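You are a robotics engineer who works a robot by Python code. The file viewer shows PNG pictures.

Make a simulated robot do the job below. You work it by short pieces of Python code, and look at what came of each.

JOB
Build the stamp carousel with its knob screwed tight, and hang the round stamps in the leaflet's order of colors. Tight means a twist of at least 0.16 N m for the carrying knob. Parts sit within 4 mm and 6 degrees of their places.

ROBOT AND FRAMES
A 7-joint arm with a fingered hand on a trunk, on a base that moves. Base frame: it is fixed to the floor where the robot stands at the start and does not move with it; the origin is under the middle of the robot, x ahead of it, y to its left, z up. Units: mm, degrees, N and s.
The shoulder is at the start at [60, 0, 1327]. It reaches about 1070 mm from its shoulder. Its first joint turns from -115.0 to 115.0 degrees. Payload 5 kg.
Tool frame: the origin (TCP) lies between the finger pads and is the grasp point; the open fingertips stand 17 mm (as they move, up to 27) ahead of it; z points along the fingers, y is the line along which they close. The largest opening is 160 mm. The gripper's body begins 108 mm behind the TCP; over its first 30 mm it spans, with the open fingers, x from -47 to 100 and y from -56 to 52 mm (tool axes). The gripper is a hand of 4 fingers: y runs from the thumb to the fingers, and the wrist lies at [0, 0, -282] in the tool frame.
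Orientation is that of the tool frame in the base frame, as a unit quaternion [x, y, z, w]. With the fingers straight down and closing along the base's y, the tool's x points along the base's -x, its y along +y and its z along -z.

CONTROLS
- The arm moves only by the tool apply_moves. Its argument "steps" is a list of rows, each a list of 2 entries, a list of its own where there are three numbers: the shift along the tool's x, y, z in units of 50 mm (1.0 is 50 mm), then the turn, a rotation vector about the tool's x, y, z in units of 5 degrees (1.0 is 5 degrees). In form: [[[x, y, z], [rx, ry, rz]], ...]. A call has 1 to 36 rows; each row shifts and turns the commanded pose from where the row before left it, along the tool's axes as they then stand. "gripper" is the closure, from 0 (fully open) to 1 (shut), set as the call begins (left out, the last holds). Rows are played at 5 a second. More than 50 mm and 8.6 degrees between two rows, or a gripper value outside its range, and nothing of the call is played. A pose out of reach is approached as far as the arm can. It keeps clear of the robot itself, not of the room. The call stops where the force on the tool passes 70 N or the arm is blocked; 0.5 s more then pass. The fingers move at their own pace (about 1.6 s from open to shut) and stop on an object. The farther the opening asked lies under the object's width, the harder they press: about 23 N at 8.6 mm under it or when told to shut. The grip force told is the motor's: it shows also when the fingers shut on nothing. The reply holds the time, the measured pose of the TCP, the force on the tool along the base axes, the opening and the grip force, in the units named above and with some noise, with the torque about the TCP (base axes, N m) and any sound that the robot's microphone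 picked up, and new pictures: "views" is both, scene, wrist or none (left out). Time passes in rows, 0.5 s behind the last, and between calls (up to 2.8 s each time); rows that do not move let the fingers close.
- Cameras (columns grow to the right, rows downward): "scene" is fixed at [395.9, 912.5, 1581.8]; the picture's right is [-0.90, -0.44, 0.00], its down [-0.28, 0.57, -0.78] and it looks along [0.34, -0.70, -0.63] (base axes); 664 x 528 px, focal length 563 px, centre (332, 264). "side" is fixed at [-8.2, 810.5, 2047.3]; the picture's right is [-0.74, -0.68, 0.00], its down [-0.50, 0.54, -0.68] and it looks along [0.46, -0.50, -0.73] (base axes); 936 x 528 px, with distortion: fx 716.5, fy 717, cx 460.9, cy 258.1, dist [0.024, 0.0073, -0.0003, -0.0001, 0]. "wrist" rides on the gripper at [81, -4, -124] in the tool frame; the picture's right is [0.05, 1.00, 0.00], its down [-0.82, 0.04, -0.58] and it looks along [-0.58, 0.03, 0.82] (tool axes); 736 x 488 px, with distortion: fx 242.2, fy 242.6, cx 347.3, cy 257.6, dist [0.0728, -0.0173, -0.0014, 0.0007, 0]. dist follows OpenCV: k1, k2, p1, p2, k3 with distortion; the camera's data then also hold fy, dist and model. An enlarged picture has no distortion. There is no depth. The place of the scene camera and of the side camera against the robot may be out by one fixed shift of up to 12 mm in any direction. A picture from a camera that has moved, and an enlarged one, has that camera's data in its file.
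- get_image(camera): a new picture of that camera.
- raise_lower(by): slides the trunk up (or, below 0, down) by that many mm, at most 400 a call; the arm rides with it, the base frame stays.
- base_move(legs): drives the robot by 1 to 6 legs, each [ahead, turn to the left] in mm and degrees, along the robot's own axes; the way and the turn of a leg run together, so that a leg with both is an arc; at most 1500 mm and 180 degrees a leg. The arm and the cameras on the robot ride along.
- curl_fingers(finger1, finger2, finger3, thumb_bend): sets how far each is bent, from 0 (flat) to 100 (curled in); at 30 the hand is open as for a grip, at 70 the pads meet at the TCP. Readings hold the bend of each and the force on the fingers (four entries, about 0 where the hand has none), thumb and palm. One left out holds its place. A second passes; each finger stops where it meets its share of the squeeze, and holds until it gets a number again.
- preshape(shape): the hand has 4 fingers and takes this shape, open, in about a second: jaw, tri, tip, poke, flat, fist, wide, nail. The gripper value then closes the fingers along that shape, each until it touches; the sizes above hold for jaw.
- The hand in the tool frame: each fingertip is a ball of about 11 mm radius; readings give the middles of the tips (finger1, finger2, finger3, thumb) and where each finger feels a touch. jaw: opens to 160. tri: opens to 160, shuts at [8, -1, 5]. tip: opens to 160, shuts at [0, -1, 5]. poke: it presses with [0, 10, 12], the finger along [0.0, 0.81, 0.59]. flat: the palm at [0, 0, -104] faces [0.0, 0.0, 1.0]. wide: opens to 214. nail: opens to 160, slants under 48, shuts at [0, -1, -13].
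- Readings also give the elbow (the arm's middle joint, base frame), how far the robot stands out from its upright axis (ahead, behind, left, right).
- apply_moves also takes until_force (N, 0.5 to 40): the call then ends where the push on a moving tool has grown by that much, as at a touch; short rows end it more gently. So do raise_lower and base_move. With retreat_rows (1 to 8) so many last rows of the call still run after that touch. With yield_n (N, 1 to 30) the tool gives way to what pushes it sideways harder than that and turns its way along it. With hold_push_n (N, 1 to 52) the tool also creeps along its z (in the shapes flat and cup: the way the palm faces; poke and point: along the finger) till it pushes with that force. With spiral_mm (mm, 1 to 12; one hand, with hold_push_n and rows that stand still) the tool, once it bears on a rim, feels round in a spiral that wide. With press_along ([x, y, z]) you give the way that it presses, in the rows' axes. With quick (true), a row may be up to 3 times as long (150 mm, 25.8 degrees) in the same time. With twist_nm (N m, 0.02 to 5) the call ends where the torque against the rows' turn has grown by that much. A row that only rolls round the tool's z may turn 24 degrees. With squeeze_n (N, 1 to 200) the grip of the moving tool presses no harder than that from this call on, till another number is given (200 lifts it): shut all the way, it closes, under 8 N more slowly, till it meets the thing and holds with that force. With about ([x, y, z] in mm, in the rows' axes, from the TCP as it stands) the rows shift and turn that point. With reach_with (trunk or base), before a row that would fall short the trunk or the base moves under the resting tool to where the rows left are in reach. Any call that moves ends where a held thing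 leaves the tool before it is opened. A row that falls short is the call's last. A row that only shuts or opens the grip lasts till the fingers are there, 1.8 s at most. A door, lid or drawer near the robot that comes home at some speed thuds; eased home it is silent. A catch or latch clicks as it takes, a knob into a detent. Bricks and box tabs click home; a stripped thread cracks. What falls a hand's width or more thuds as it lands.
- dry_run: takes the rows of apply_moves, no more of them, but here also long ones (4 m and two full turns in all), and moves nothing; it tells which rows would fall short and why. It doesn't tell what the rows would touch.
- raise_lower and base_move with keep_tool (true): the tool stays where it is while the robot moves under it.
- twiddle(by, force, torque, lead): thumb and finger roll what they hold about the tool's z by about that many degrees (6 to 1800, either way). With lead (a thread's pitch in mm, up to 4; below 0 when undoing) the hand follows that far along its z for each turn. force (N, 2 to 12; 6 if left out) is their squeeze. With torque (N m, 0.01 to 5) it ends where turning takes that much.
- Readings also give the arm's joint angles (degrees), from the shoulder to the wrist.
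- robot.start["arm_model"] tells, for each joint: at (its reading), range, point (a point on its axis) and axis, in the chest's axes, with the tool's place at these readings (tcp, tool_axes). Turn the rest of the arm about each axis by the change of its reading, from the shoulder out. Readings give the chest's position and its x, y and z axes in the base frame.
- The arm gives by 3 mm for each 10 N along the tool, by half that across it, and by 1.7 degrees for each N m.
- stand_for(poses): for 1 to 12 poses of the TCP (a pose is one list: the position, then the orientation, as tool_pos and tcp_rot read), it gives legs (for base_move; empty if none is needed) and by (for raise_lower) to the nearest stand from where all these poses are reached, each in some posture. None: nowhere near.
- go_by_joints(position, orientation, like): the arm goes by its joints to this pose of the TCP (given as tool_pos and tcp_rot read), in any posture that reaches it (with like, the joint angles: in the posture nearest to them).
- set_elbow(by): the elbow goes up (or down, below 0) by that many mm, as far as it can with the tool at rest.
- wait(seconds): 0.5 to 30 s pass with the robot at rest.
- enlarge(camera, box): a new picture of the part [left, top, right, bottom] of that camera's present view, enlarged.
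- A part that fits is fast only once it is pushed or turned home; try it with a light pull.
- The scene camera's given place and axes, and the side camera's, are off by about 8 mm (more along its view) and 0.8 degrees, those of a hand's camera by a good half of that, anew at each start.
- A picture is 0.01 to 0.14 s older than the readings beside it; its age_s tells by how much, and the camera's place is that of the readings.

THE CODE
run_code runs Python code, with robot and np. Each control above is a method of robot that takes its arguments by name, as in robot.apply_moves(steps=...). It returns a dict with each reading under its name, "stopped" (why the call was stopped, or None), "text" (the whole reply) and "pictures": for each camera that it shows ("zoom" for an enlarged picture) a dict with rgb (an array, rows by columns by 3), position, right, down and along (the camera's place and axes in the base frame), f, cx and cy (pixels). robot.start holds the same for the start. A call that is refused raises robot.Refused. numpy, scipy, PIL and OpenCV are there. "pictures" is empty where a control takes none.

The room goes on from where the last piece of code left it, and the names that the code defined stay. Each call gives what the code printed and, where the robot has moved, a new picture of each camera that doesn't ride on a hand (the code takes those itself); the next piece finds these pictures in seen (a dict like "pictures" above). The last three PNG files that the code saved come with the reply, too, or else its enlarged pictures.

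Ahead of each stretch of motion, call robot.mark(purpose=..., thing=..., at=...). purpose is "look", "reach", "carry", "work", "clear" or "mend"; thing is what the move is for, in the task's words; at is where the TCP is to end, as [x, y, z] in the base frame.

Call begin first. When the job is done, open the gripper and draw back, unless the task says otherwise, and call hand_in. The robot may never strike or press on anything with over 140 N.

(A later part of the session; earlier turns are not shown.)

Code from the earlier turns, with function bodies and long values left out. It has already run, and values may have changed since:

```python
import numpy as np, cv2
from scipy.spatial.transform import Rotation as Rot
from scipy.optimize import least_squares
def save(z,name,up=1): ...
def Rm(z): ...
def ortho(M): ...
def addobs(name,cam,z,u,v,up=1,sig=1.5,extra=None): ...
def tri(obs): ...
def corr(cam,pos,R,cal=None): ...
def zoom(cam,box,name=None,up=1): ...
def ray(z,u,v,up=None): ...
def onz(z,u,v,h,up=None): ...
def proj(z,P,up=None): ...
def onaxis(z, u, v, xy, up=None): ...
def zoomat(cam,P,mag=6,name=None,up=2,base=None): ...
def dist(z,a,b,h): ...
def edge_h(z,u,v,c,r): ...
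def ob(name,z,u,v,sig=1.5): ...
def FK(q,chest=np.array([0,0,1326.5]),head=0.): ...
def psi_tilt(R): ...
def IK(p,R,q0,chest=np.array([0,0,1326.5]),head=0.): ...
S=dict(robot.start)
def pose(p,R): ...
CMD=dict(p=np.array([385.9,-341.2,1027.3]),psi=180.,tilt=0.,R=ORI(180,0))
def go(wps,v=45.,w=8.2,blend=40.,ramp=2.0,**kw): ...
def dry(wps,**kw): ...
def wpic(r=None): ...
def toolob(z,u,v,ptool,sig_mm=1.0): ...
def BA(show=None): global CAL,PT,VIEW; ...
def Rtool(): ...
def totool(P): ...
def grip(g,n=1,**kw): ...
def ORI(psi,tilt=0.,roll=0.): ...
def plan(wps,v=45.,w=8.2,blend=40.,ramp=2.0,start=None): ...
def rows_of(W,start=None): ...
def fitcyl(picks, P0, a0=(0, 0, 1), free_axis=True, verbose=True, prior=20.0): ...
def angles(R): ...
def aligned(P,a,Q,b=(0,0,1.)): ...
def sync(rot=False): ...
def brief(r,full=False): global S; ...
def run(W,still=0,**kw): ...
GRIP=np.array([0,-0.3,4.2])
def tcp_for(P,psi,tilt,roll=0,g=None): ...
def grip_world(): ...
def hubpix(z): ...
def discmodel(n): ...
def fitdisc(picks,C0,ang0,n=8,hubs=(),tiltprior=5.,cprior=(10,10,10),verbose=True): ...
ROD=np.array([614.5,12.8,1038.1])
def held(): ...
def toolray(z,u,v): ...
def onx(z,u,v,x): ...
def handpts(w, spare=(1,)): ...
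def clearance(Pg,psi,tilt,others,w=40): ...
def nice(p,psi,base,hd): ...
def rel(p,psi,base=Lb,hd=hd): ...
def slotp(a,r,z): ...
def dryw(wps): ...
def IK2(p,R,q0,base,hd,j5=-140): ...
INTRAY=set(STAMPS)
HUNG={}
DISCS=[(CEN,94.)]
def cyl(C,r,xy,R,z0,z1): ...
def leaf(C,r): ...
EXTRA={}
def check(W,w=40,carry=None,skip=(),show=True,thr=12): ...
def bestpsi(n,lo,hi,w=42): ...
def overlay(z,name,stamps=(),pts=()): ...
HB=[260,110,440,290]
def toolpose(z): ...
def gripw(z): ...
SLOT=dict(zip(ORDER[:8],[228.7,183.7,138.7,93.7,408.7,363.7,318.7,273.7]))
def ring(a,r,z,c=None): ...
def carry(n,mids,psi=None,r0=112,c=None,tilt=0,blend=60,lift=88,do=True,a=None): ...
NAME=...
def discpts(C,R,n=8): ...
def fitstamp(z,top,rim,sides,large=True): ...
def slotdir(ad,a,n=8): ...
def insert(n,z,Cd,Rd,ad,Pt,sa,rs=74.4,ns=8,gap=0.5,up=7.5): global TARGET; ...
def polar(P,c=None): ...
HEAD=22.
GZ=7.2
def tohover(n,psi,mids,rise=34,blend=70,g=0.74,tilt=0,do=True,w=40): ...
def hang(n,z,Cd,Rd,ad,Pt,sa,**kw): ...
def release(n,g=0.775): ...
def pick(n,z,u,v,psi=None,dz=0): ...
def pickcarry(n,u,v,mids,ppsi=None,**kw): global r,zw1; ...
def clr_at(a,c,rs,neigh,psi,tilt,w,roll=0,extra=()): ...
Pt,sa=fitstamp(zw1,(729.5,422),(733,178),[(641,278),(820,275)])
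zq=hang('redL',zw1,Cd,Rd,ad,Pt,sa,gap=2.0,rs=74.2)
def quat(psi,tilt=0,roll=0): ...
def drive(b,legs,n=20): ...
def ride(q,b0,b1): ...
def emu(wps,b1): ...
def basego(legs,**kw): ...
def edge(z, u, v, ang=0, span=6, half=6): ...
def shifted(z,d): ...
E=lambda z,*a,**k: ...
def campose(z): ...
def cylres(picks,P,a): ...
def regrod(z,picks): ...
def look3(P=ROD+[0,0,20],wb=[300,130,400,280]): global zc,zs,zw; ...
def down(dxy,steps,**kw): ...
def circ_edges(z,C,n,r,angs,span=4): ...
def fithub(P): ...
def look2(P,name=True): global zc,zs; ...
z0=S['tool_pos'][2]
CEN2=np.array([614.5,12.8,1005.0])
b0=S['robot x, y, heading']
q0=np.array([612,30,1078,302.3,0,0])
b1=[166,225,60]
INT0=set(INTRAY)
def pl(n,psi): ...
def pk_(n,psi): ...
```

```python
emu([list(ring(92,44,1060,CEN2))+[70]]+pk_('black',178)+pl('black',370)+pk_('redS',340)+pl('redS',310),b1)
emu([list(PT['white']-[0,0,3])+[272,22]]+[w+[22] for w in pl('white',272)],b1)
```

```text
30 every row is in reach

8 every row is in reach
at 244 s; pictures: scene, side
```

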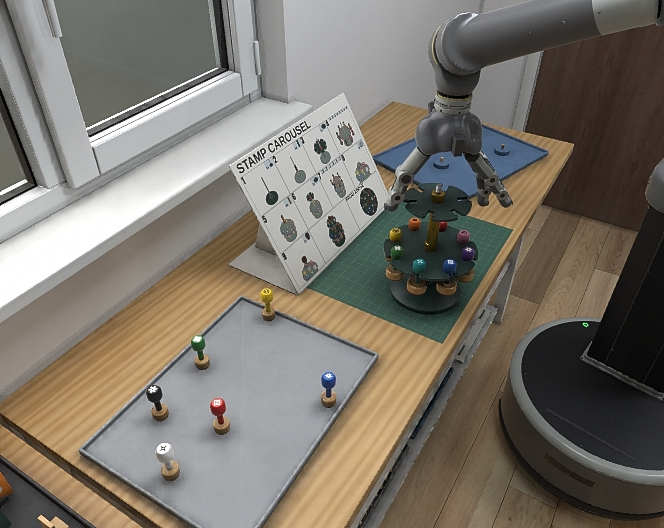

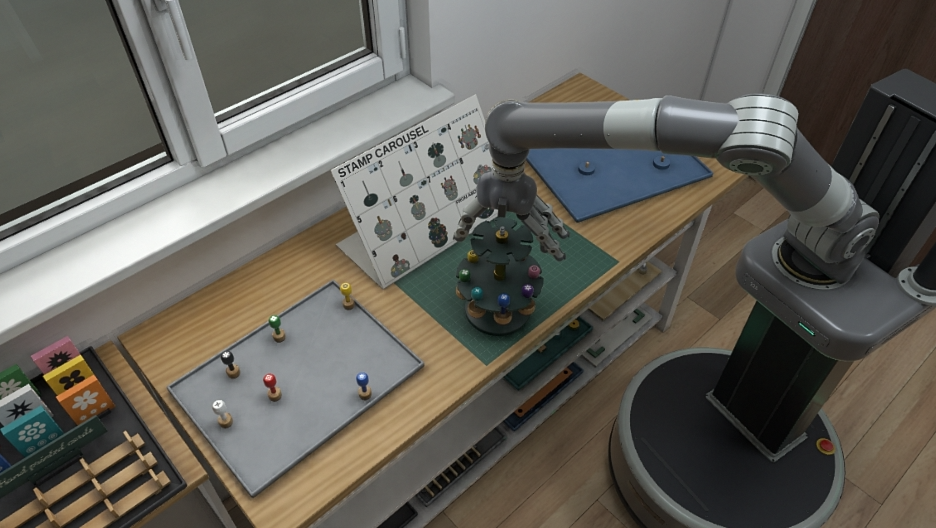

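```python
r=go([[612,22,1080]],v=30,ramp=1.5)
robot.mark(purpose='reach',thing=NAME['greenS'],at=list(map(float,PT['greenS']-[0,0,3])))
r=basego([[400,26.5],[250,-42.5]])
CMD['p']=np.array(S['tool_pos'])-[0.5,0.5,1.0]
zt0=zoom('wrist',[0,0,736,488],None,1.5); overlay(zt0,'a.png',[PT[k] for k in INTRAY])
zs=zoomat('side',CEN2-[0,0,60],4,'b.png',1.3)
```

```text
t 244.9 stop - pos [611.4, 22.1, 1078.5] d [-0.6  0.1 -1.5] drot [ 0.1  -0.06  0.23] F [0.4, -0.9, 0.4] T [0.0, -0.01, 0.01] w 159.4 gf 0.1
   q [5.7, 37.2, -51.5, 76.8, -122.4, -94.9, 15.6] chest [118.7, -415.0, 1106.6] ff [0.0, 0.0, 0.0, 0.1, 0.0, 0.0] tips [[29.7, 124.0, -13.6], [-0.2, 90.3, 6.0], [-30.1, 124.8, -15.0], [-0.1, -93.1, 3.9]]
base [165.8, 227.5, 59.4]
t 249.4 stop - pos [761.6, 503.1, 1079.4] d [ 1.2  -2.73 -0.6 ] drot [0.16 0.02 0.41] F [-0.2, -0.4, 0.2] T [0.02, 0.01, -0.02] w 159.4 gf 0.1
   q [5.8, 37.3, -51.5, 76.8, -122.3, -95.0, 15.5] chest [164.7, 225.6, 1108.0] ff [0.0, 0.0, 0.0, 0.1, 0.0, 0.0] tips [[29.7, 124.0, -13.6], [-0.2, 90.3, 6.0], [-30.1, 124.8, -15.0], [-0.1, -93.1, 3.9]]
at 249 s; pictures: scene, side, a.png, b.png
```

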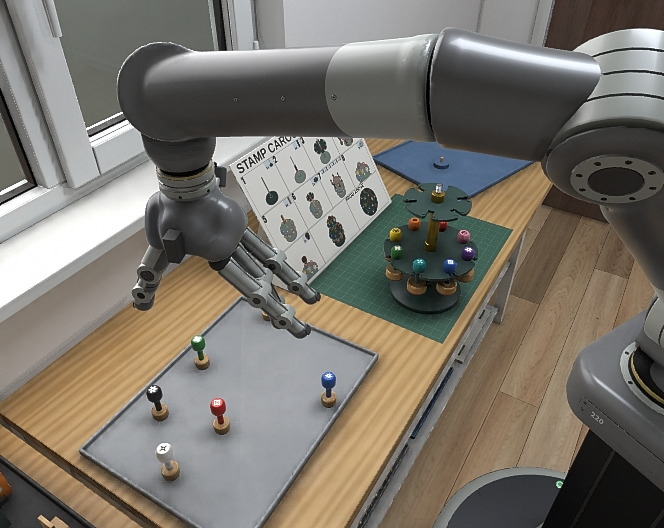

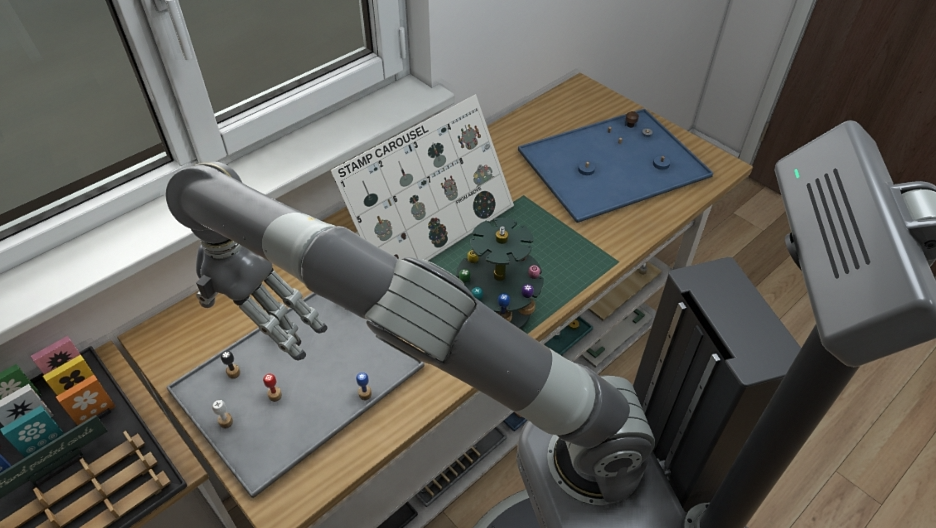

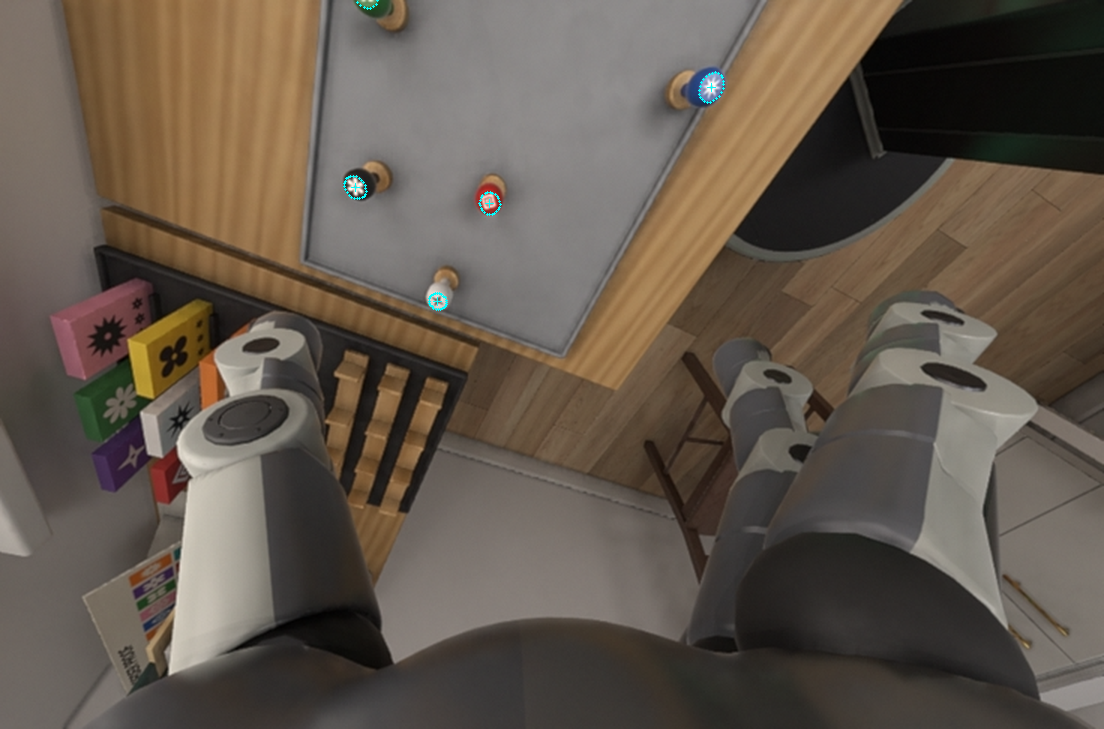

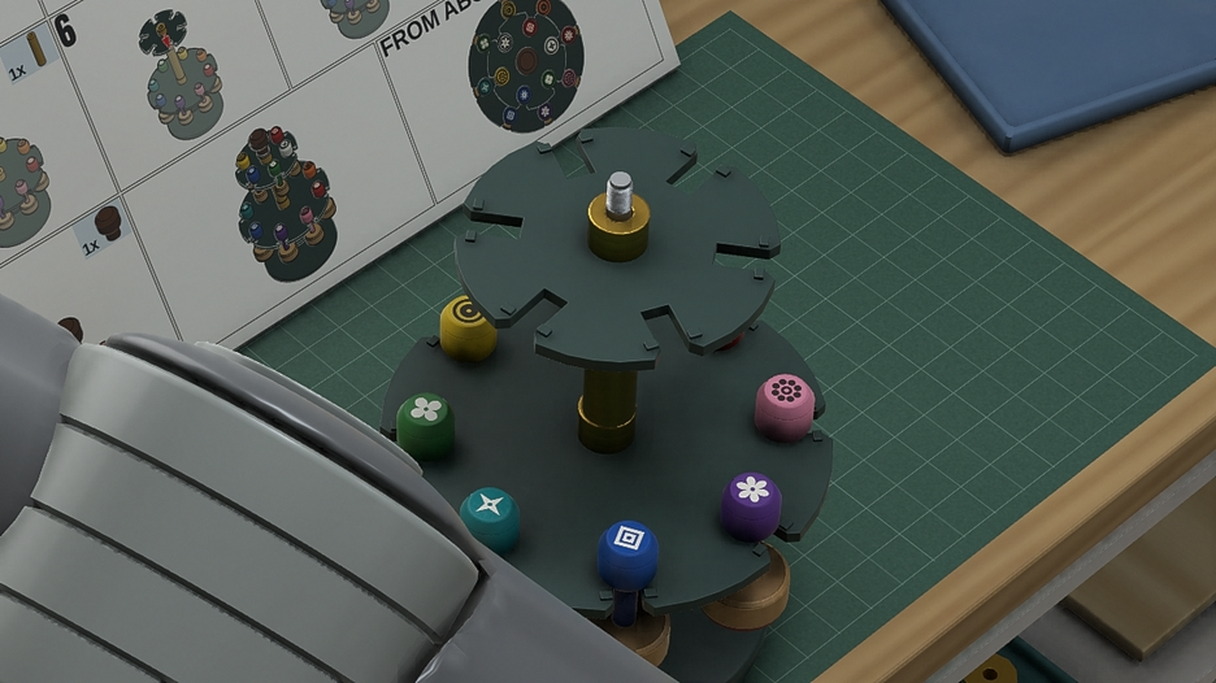

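```python
n='greenS'; H=tcp_for(PT[n]+[0,0,20],268,0)
W=plan([list(H+[0,0,45])+[268,0,0],list(H)],blend=40,v=36); check(W,w=100); print(robot.dry_run(steps=rows_of(W))['text'].split('\n')[0])
r=run(W,still=1,views='wrist',gripper=0.74)
zw1=zoom('wrist',HB,None,1.5); overlay(zw1,'a.png',[PT[k] for k in INTRAY]); print(proj(zw1,PT[n]))
```

```text
10 rows; near: {}
every row is in reach
t 252.1 stop - pos [904.1, 400.3, 880.2] d [-0.32  1.3   0.03] drot [0.24 0.08 0.38] F [0.1, -0.2, 0.1] T [0.0, 0.04, 0.03] w 39.9 gf 0.1
   q [29.3, 64.6, -46.3, 57.2, -111.4, -86.9, 17.7] chest [164.9, 225.6, 1108.0] ff [0.0, 0.0, 0.0, 0.0, 0.0, 0.0] tips [[30.2, 123.3, -13.9], [0.0, 25.2, 4.5], [-29.7, 124.3, -13.7], [0.2, -34.1, 3.6]]
[565.76 464.7 ]
at 252 s; pictures: scene, side, a.png
```

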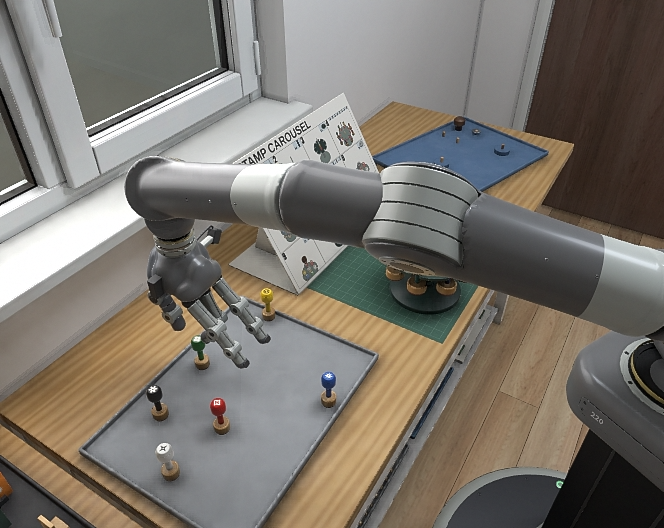

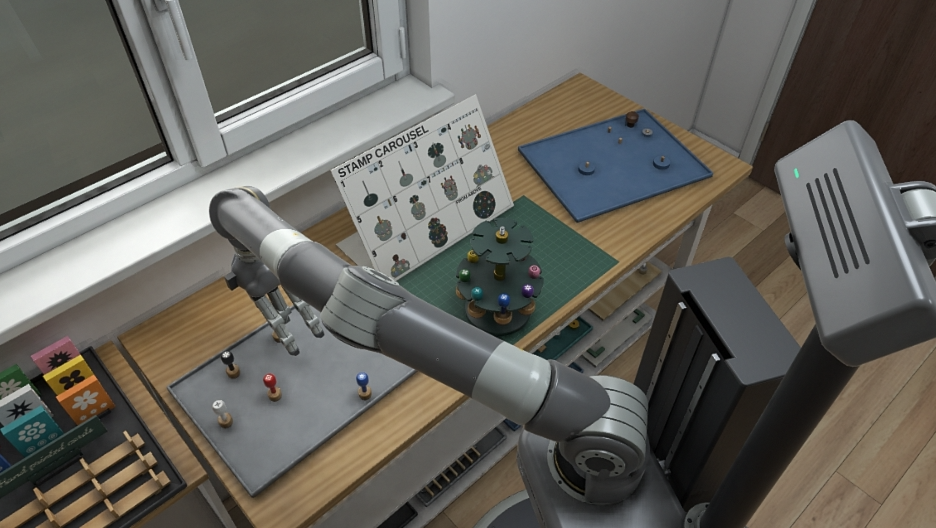

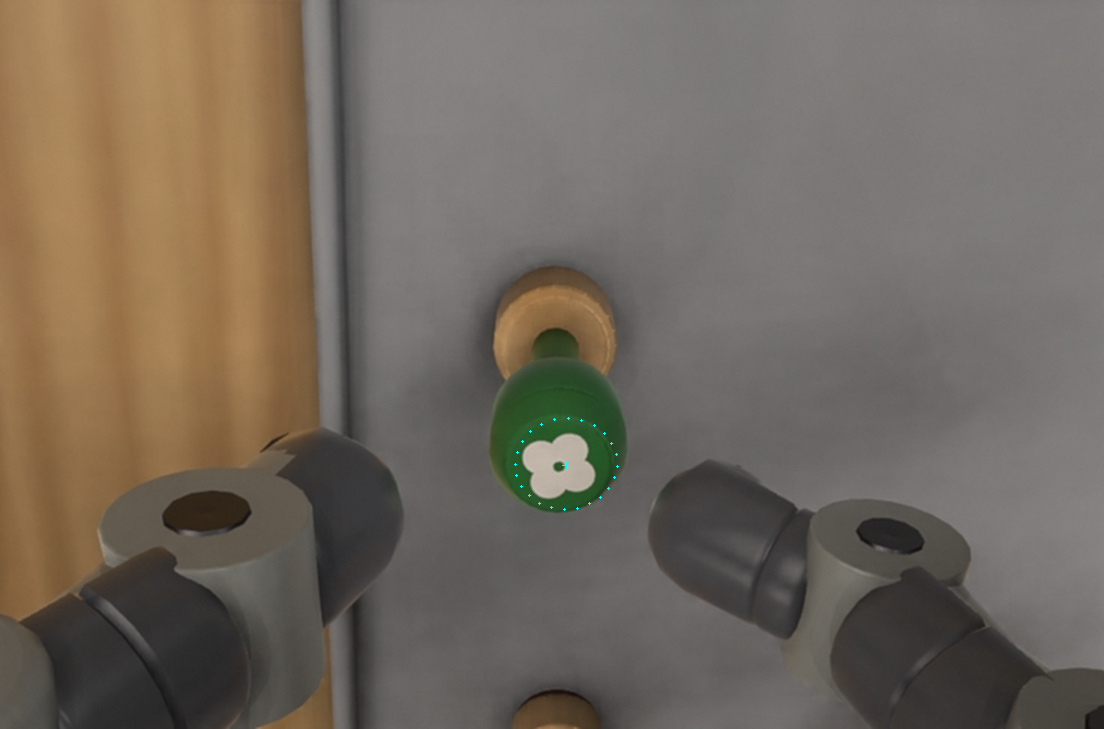

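```python
r=robot.get_image(camera='wrist'); print({k:r[k] for k in r if k in('fingertips','gripper_width','time_s')})
zw1=zoom('wrist',HB,None,1.5); overlay(zw1,'a.png',[PT[k] for k in INTRAY])
```

```text
{}
at 252 s; pictures: a.png
```

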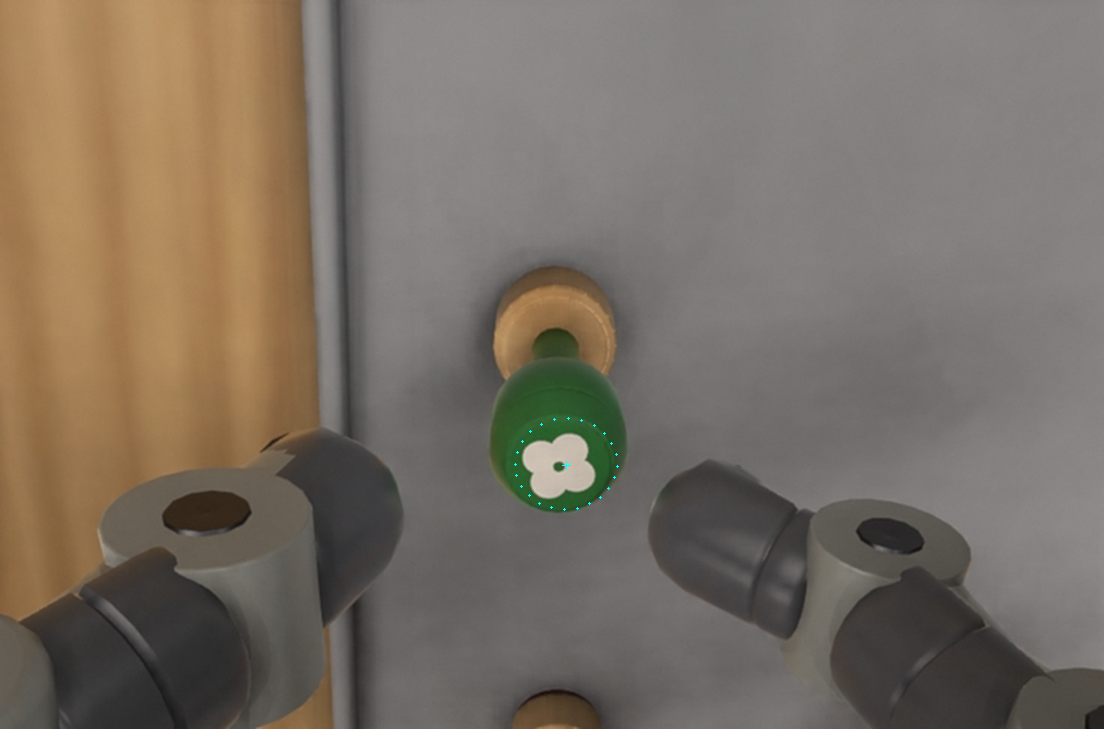

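```python
def pick(n,z,u,v,psi=None,dz=0,g0=None):
    g=gripw(z); zt=np.mean([g[2],grip_world()[2],(CMD['p']+CMD['R']@GRIP)[2]+1.0])
    print('picture pose',g,'reading',grip_world())
    P=onz(z,u,v,855.96+g[2]-zt); d=P-[0,0,GZ+dz]-g; print(n,'seen at',P,'move',d)
    want=grip_world()+d; T=CMD['p']+d; psi=CMD['psi'] if psi is None else psi
    if psi!=CMD['psi']: T=T+CMD['R']@GRIP-ORI(psi,CMD['tilt'])@GRIP
    W=plan([list(T+[0,0,13])+[psi],list(T)],v=12,ramp=1,blend=6); check(W,w=42,skip=[n],thr=8)
    run(W,**({} if g0 is None else dict(gripper=g0))); print('err',grip_world()-want)
    return want
DB2=[215,150,485,390]
def pickcarry2(n,u,v,mids,yaw=-22,g0=None,dz=0,**kw):
    global zw1,r
    want=pick(n,zw1,u,v,None,dz,g0)
    r=grip(1.0,1,squeeze_n=8)
    if 17<S['gripper_width']<24:
        r=carry(n,mids,psi=SLOT[n]+yaw,r0=84,c=CEN2,**kw)
        if r is not None:
            zw1=zoom('wrist',DB2,None,2); overlay(zw1,'a.png',pts=discpts(Cd2,Rd2,6))
Cd2=CEN2.copy(); Rd2=Rot.from_euler('z',32.2,degrees=True).as_matrix(); ad2=32.2
pickcarry2('greenS',559,466.5,[list(ring(95,190,1030,CEN2))+[245],list(ring(150,130,1036,CEN2))+[228],list(ring(190,108,1036,CEN2))+[216]],yaw=0,g0=0.71,blend=50)
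```

```text
picture pose [907.19 399.86 876.05] reading [904.39 400.31 876.  ]
greenS seen at [905.83 399.52 855.67] move [ -1.36  -0.35 -27.58]
4 rows; near: {}
t 253.4 stop - pos [903.6, 401.0, 853.4] d [0.54 2.34 0.81] drot [ 0.16 -0.    0.38] F [-0.4, 0.5, 0.3] T [0.0, 0.03, 0.02] w 47.4 gf 0.0
   q [29.0, 66.4, -46.2, 58.2, -111.0, -84.1, 15.9] chest [164.7, 225.4, 1108.0] ff [0.0, 0.0, 0.1, 0.1, 0.1, 0.0] tips [[29.3, 125.9, -15.1], [0.0, 34.1, 6.6], [-30.0, 120.6, -10.5], [0.0, -35.0, 3.6]]
err [0.87 1.04 0.78]
t 255.5 stop - pos [903.7, 401.0, 853.5] d [0.64 2.34 0.91] drot [ 0.16 -0.    0.38] F [0.3, 0.3, -0.9] T [-0.02, 0.01, -0.01] w 18.7 gf 8.3
   q [29.0, 66.4, -46.2, 58.2, -111.1, -84.1, 15.9] chest [164.8, 225.4, 1108.0] ff [0.0, 7.2, 0.2, 0.1, 7.1, 0.0] tips [[30.0, 114.2, -5.7], [-0.1, 20.2, 5.7], [-29.5, 107.1, -1.0], [-0.1, -22.0, 3.8]]
    {'mean force': [-0.05, 0.07, 0.02], 'touch': [None, [0.7, 12.7, 6.1], None, [0.5, -11.0, 4.3]]}
19 rows; near: {}
every row is in reach
t 260.2 stop - pos [545.1, -33.4, 1032.0] d [ 1.84 -1.69 -2.  ] drot [0.49 0.38 0.32] F [-0.8, 1.1, 0.3] T [0.0, -0.03, -0.01] w 20.3 gf 8.0
   q [40.6, 27.9, -75.2, 109.6, -128.1, -78.4, 12.0] chest [164.7, 225.3, 1107.6] ff [0.1, 7.6, 0.0, 0.1, 7.7, 0.0] tips [[31.1, 95.1, 5.7], [-0.1, 20.2, 5.7], [-29.6, 98.1, 2.7], [-0.1, -22.0, 3.8]]
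    {'touch': [None, [-0.5, 11.6, 6.0], None, [1.4, -11.9, 4.3]]}
at 260 s; pictures: scene, side, a.png
```

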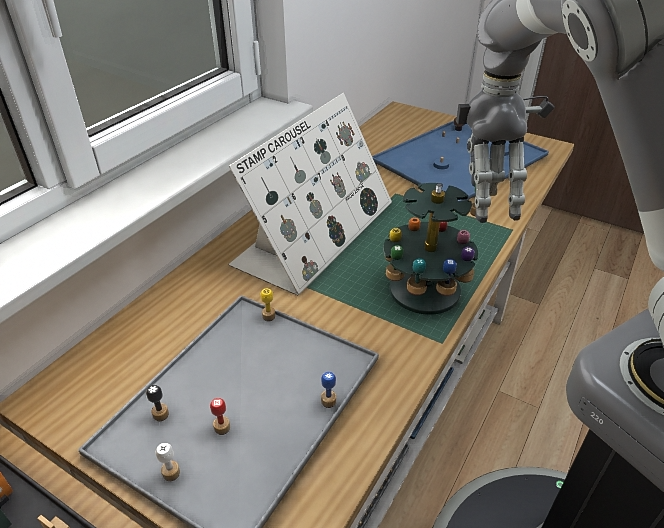

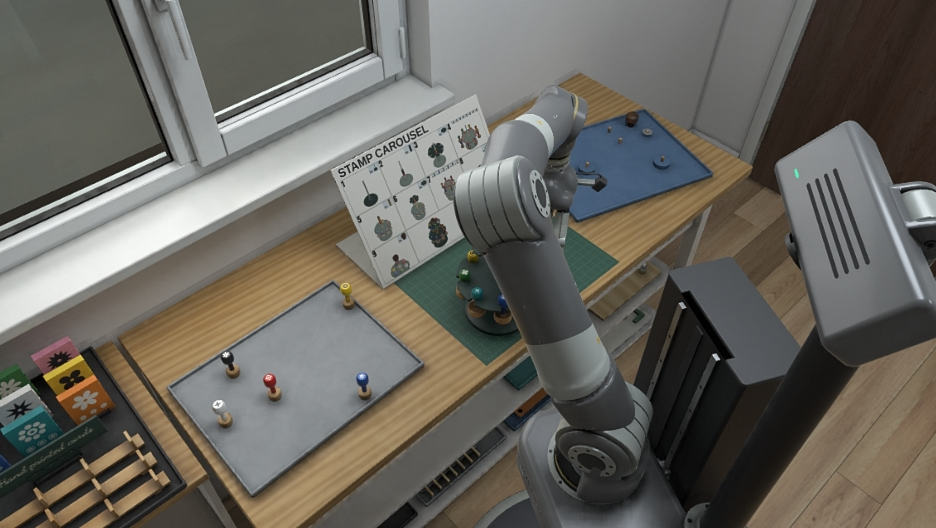

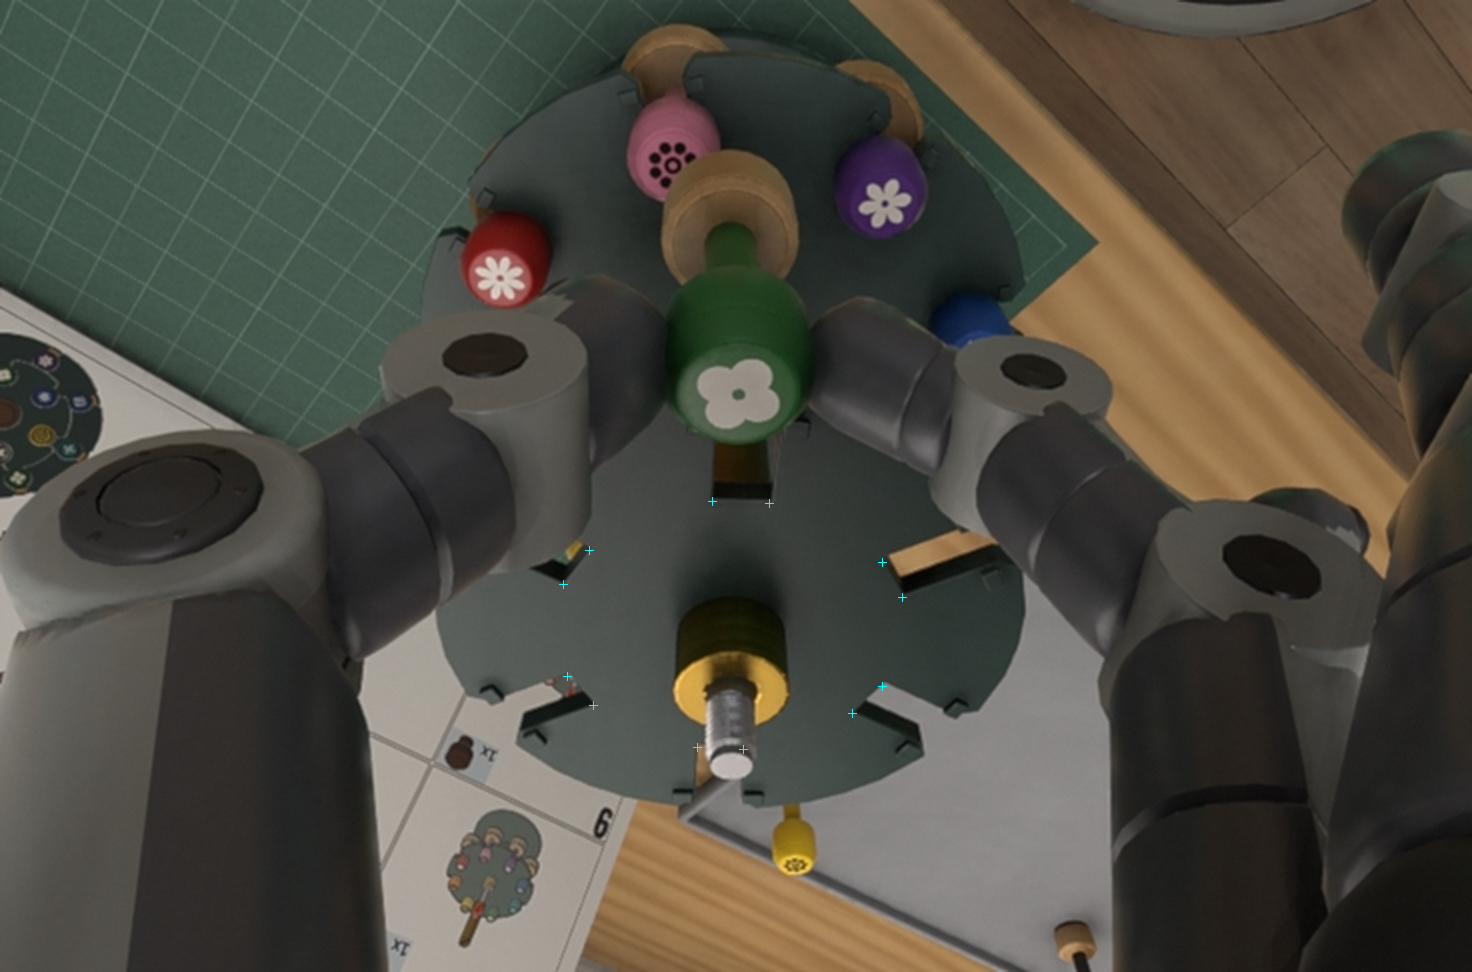

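```python
def hang2(n,corners,hub,top,rim,sides,gap=2.0,rs=44.0,zprior=2):
    global Cd2,Rd2,ad2,Pt,sa,zq
    Cd2,Rd2,ad2=fitdisc([(zw1,*p) for p in corners],CEN2,ad2,n=6,hubs=[(zw1,*hub)],cprior=(5,5,zprior),tiltprior=1.0)
    Pt,sa=fitstamp(zw1,top,rim,sides,large=False)
    r=insert(n,zw1,Cd2,Rd2,ad2,Pt,sa,gap=gap,rs=rs,ns=6)
    zq=zoom('wrist',DB2,None,1.5); overlay(zq,'b.png',[TARGET['top']])
hang2('greenS',[(712,497),(772,498),(886,557),(905,593),(886,682),(856,710),(594,701),(568,672),(563,580),(591,546),(697,744)],(731,689),(738.5,394.5),(731,150),[(662,232),(799,228)])
```

```text
C [ 612.6    11.94 1005.74] ang 32.33 normal lean [0.36 0.01] idx [7, 6, 5, 4, 3, 2, 11, 10, 9, 8, 0] maxres [0.35 0.12 0.11 0.1  0.19 0.24 0.06 0.04 0.06 0.37 0.33 0.33]
stamp top [ 545.85  -35.13 1036.27] lean [-0.3   0.44] res [-0.02  0.07  0.07]
7 rows; near: {}
t 262.4 stop - pos [575.5, -7.9, 1026.4] d [ 2.8   0.07 -1.3 ] drot [0.38 0.35 0.32] F [0.7, -0.2, 0.5] T [0.01, -0.01, -0.01] w 19.8 gf 7.8
   q [37.6, 29.4, -74.0, 108.8, -126.7, -78.3, 15.7] chest [164.7, 225.3, 1107.6] ff [0.1, 7.2, 0.0, 0.1, 7.2, 0.0] tips [[31.1, 95.1, 5.7], [-0.1, 20.2, 5.7], [-30.4, 96.4, 4.5], [-0.1, -22.0, 3.8]]
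    {'touch': [None, [-0.9, 12.1, 6.3], None, [1.0, -12.2, 4.4]]}
err [-0.36  3.   -0.88] radial -1.3029925746103017
at 262 s; pictures: scene, side, b.png
```

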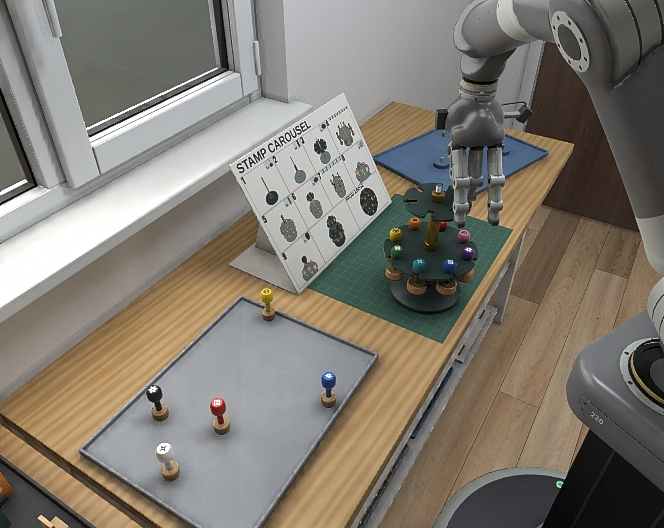

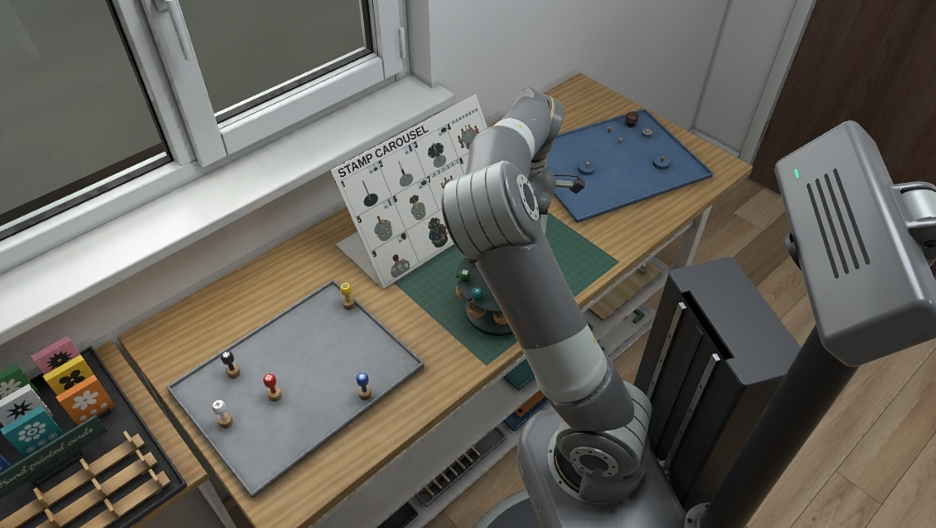

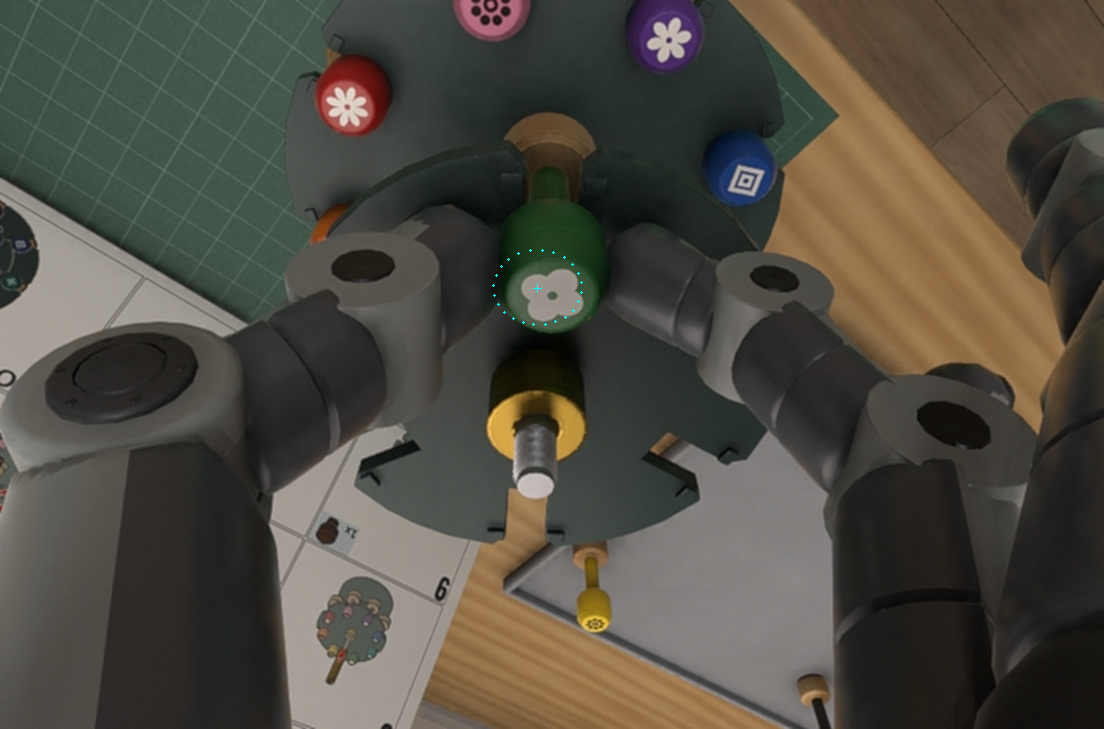

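```python
def radial(z,hub,top):
    g=gripw(z); zt=g[2]+GZ-0.3; h=onz(z,*hub,zt-(HEAD+2)+15.8); t=onz(z,*top,zt); d=(t-h)[:2]
    print('radius',np.linalg.norm(d).round(1),'angle',(np.degrees(np.arctan2(d[1],d[0]))%360).round(1),'hub',h); return np.linalg.norm(d)
def release2(n,g=0.785):
    robot.mark(purpose='clear',thing=NAME[n],at=list(map(float,CMD['p']+[0,0,35])))
    r=grip(g,1); HUNG[n]=ring(SLOT[n],44,1027,CEN2)
    z=zoom('wrist',DB2,None,1.5); overlay(z,'c.png',[HUNG[n]]); return z
if 42<radial(zq,(536.5,425),(552,296))<46.5:
    release2('greenS')
    zw1=tohover('blueS',172,[list(ring(150,85,1068,CEN2))+[200],[625,250,985,182]],rise=40,blend=60)
```

```text
radius 41.5 angle 211.1 hub [ 610.7    13.46 1021.46]
at 262 s; pictures: none, as the robot has not moved
```

```python
release2('greenS')
zw1=tohover('blueS',172,[list(ring(150,85,1068,CEN2))+[200],[625,250,985,182]],rise=40,blend=60)
```

```text
t 263.9 stop - pos [575.4, -7.9, 1026.7] d [ 2.7   0.07 -1.  ] drot [0.38 0.35 0.32] F [-0.2, 0.9, -1.0] T [-0.01, -0.03, -0.01] w 33.5 gf 0.1
   q [37.6, 29.4, -74.0, 108.8, -126.7, -78.3, 15.7] chest [164.7, 225.4, 1107.6] ff [0.0, 0.1, 0.0, 0.0, 0.0, 0.0] tips [[30.7, 123.4, -13.8], [-0.3, 27.0, 6.0], [-30.4, 124.0, -14.1], [-0.6, -30.0, 4.6]]
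    {'mean force': [-0.03, -0.04, 0.05]}
14 rows; near: {('hand', 'disc1'): (8.6, 0), ('hand', 'greenS'): (3.9, 0)}
every row is in reach
t 267.5 stop - pos [664.2, 369.6, 879.7] d [ 1.62  0.39 -0.44] drot [0.02 0.34 0.2 ] F [-1.2, 0.0, 0.3] T [0.0, 0.02, -0.05] w 40.9 gf 0.1
   q [-4.3, 47.6, -67.8, 115.8, -107.0, -67.1, 83.6] chest [164.7, 225.3, 1107.9] ff [0.1, 0.0, 0.0, 0.1, 0.0, 0.1] tips [[30.3, 125.3, -14.9], [-0.2, 31.6, 6.2], [-30.1, 125.4, -15.4], [0.1, -34.2, 4.0]]
blueS expected at [553.37 466.14]
at 268 s; pictures: scene, side, c.png, a.png
```

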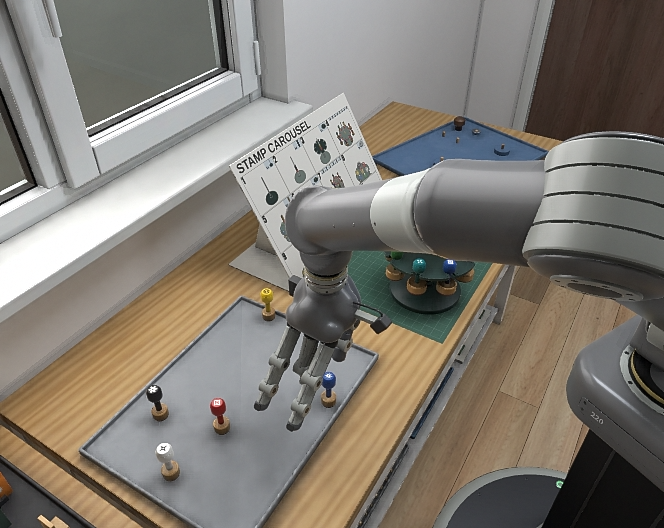

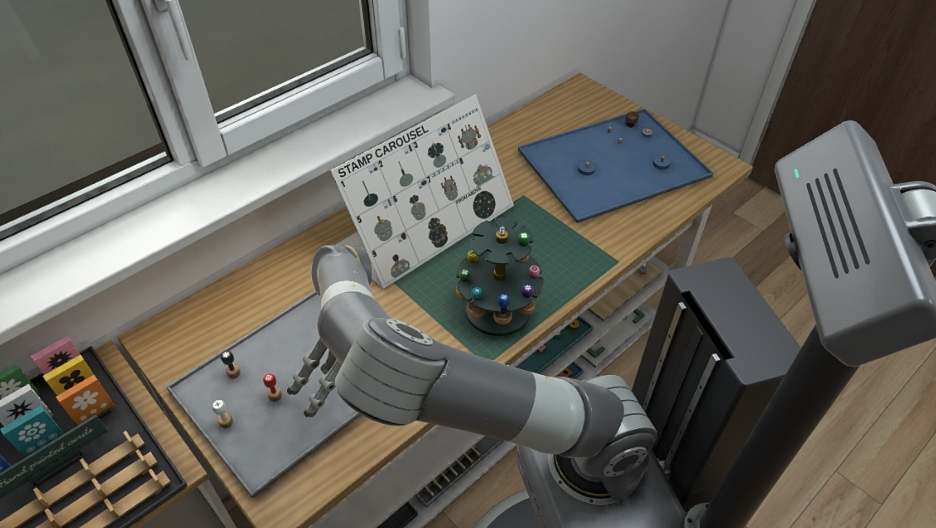

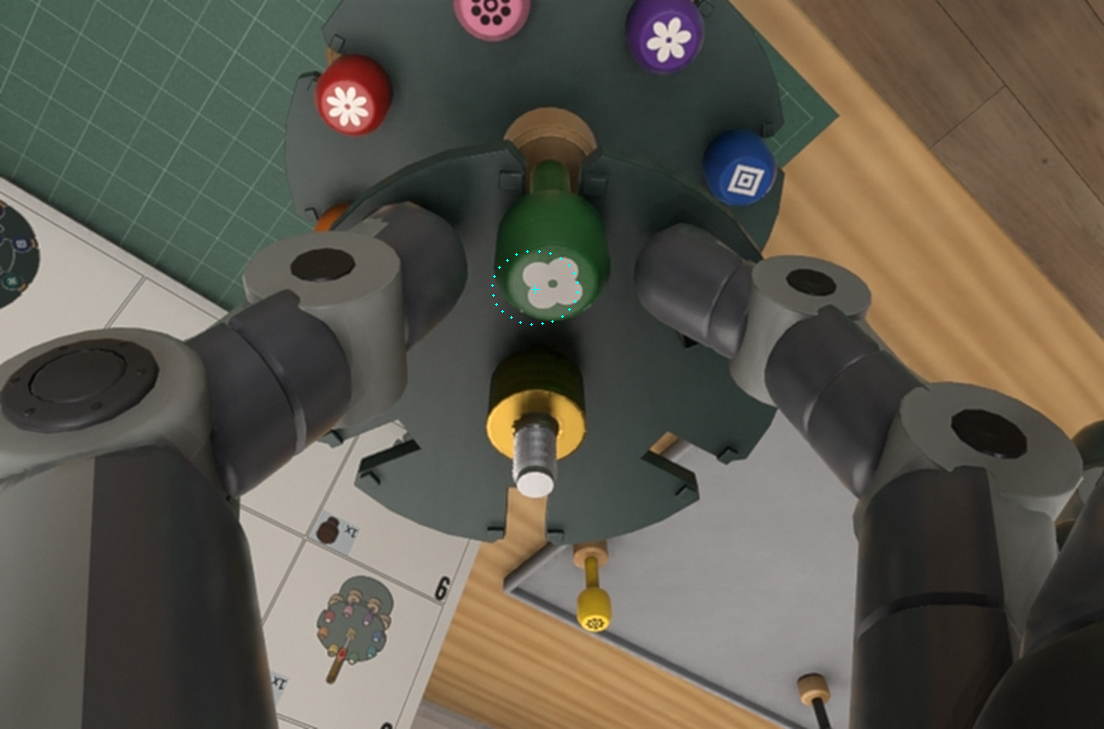

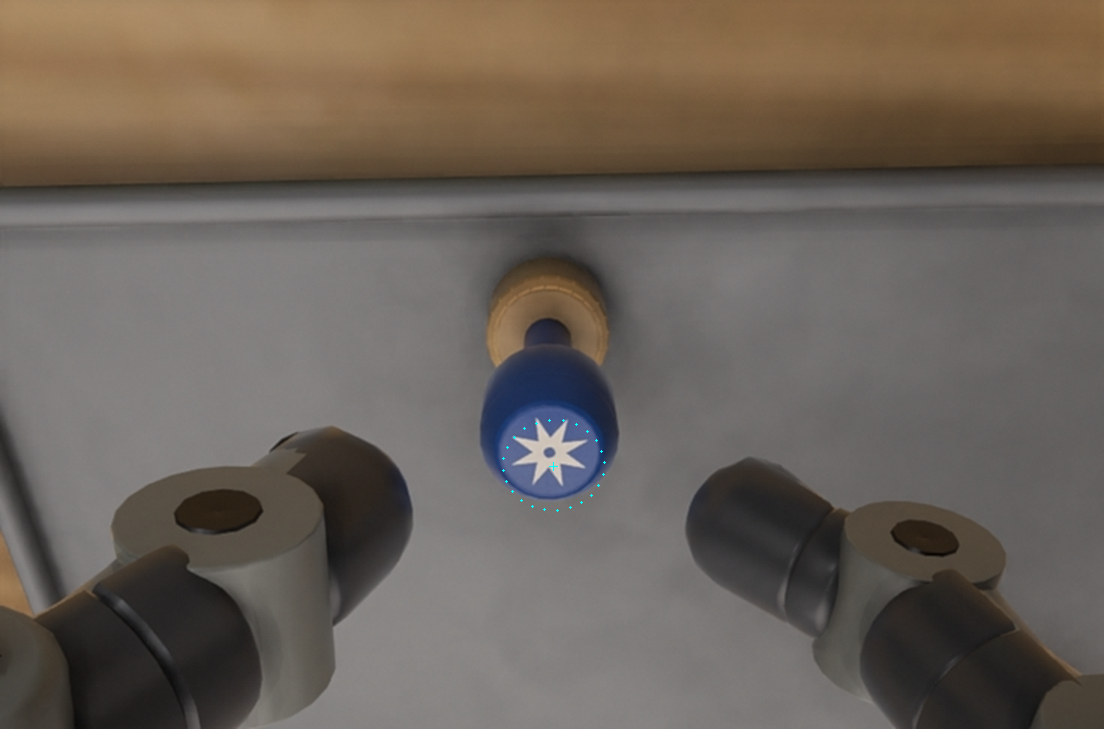

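```python
pickcarry2('blueS',549.5,452.5,[list(ring(122,150,1034,CEN2))+[142]],blend=70)
```

```text
picture pose [662.55 368.46 877.21] reading [664.13 369.3  875.5 ]
blueS seen at [659.6  368.49 856.62] move [ -2.96   0.03 -27.79]
4 rows; near: {}
t 268.6 stop - pos [659.6, 368.7, 853.2] d [-0.02 -0.53  0.85] drot [0.02 0.34 0.2 ] F [-0.2, 0.2, -0.3] T [-0.02, -0.01, -0.03] w 40.9 gf 0.0
   q [-3.0, 49.6, -65.1, 116.8, -104.7, -64.3, 80.7] chest [164.7, 225.5, 1107.9] ff [0.0, 0.0, 0.1, 0.1, 0.0, 0.0] tips [[30.3, 125.3, -14.9], [-0.2, 31.6, 6.2], [-30.1, 125.4, -15.4], [0.1, -34.2, 4.0]]
err [-1.64 -0.93  1.29]
t 270.3 stop - pos [659.5, 368.4, 853.3] d [-0.12 -0.83  0.95] drot [0.02 0.34 0.2 ] F [0.6, 0.0, 0.4] T [0.0, 0.0, -0.01] w 21.2 gf 8.0
   q [-3.0, 49.6, -65.2, 116.9, -104.7, -64.3, 80.6] chest [164.7, 225.5, 1107.9] ff [0.1, 6.5, 0.0, 0.0, 6.4, 0.1] tips [[29.7, 113.7, -4.3], [0.0, 19.7, 6.2], [-30.1, 113.3, -5.4], [-0.4, -22.5, 4.0]]
    {'mean force': [-0.03, -0.27, 0.17], 'touch': [None, [-2.1, 11.9, 5.8], None, [-1.5, -12.3, 4.3]]}
12 rows; near: {}
every row is in reach
t 273.2 stop - pos [543.4, 53.7, 1031.9] d [ 2.98  1.53 -2.1 ] drot [0.41 0.06 0.  ] F [-0.3, 0.3, 0.5] T [0.0, 0.02, 0.01] w 21.1 gf 8.2
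   q [17.0, 32.0, -93.0, 119.0, -122.0, -80.0, 96.2] chest [164.7, 225.4, 1108.2] ff [0.1, 6.2, 0.0, 0.1, 6.2, 0.0] tips [[29.7, 95.2, 3.8], [0.0, 19.7, 6.2], [-30.0, 103.4, 1.9], [-0.4, -22.5, 4.0]]
    {'touch': [None, [-1.9, 12.2, 6.1], None, [-2.4, -11.8, 3.8]]}
at 273 s; pictures: scene, side, a.png
```

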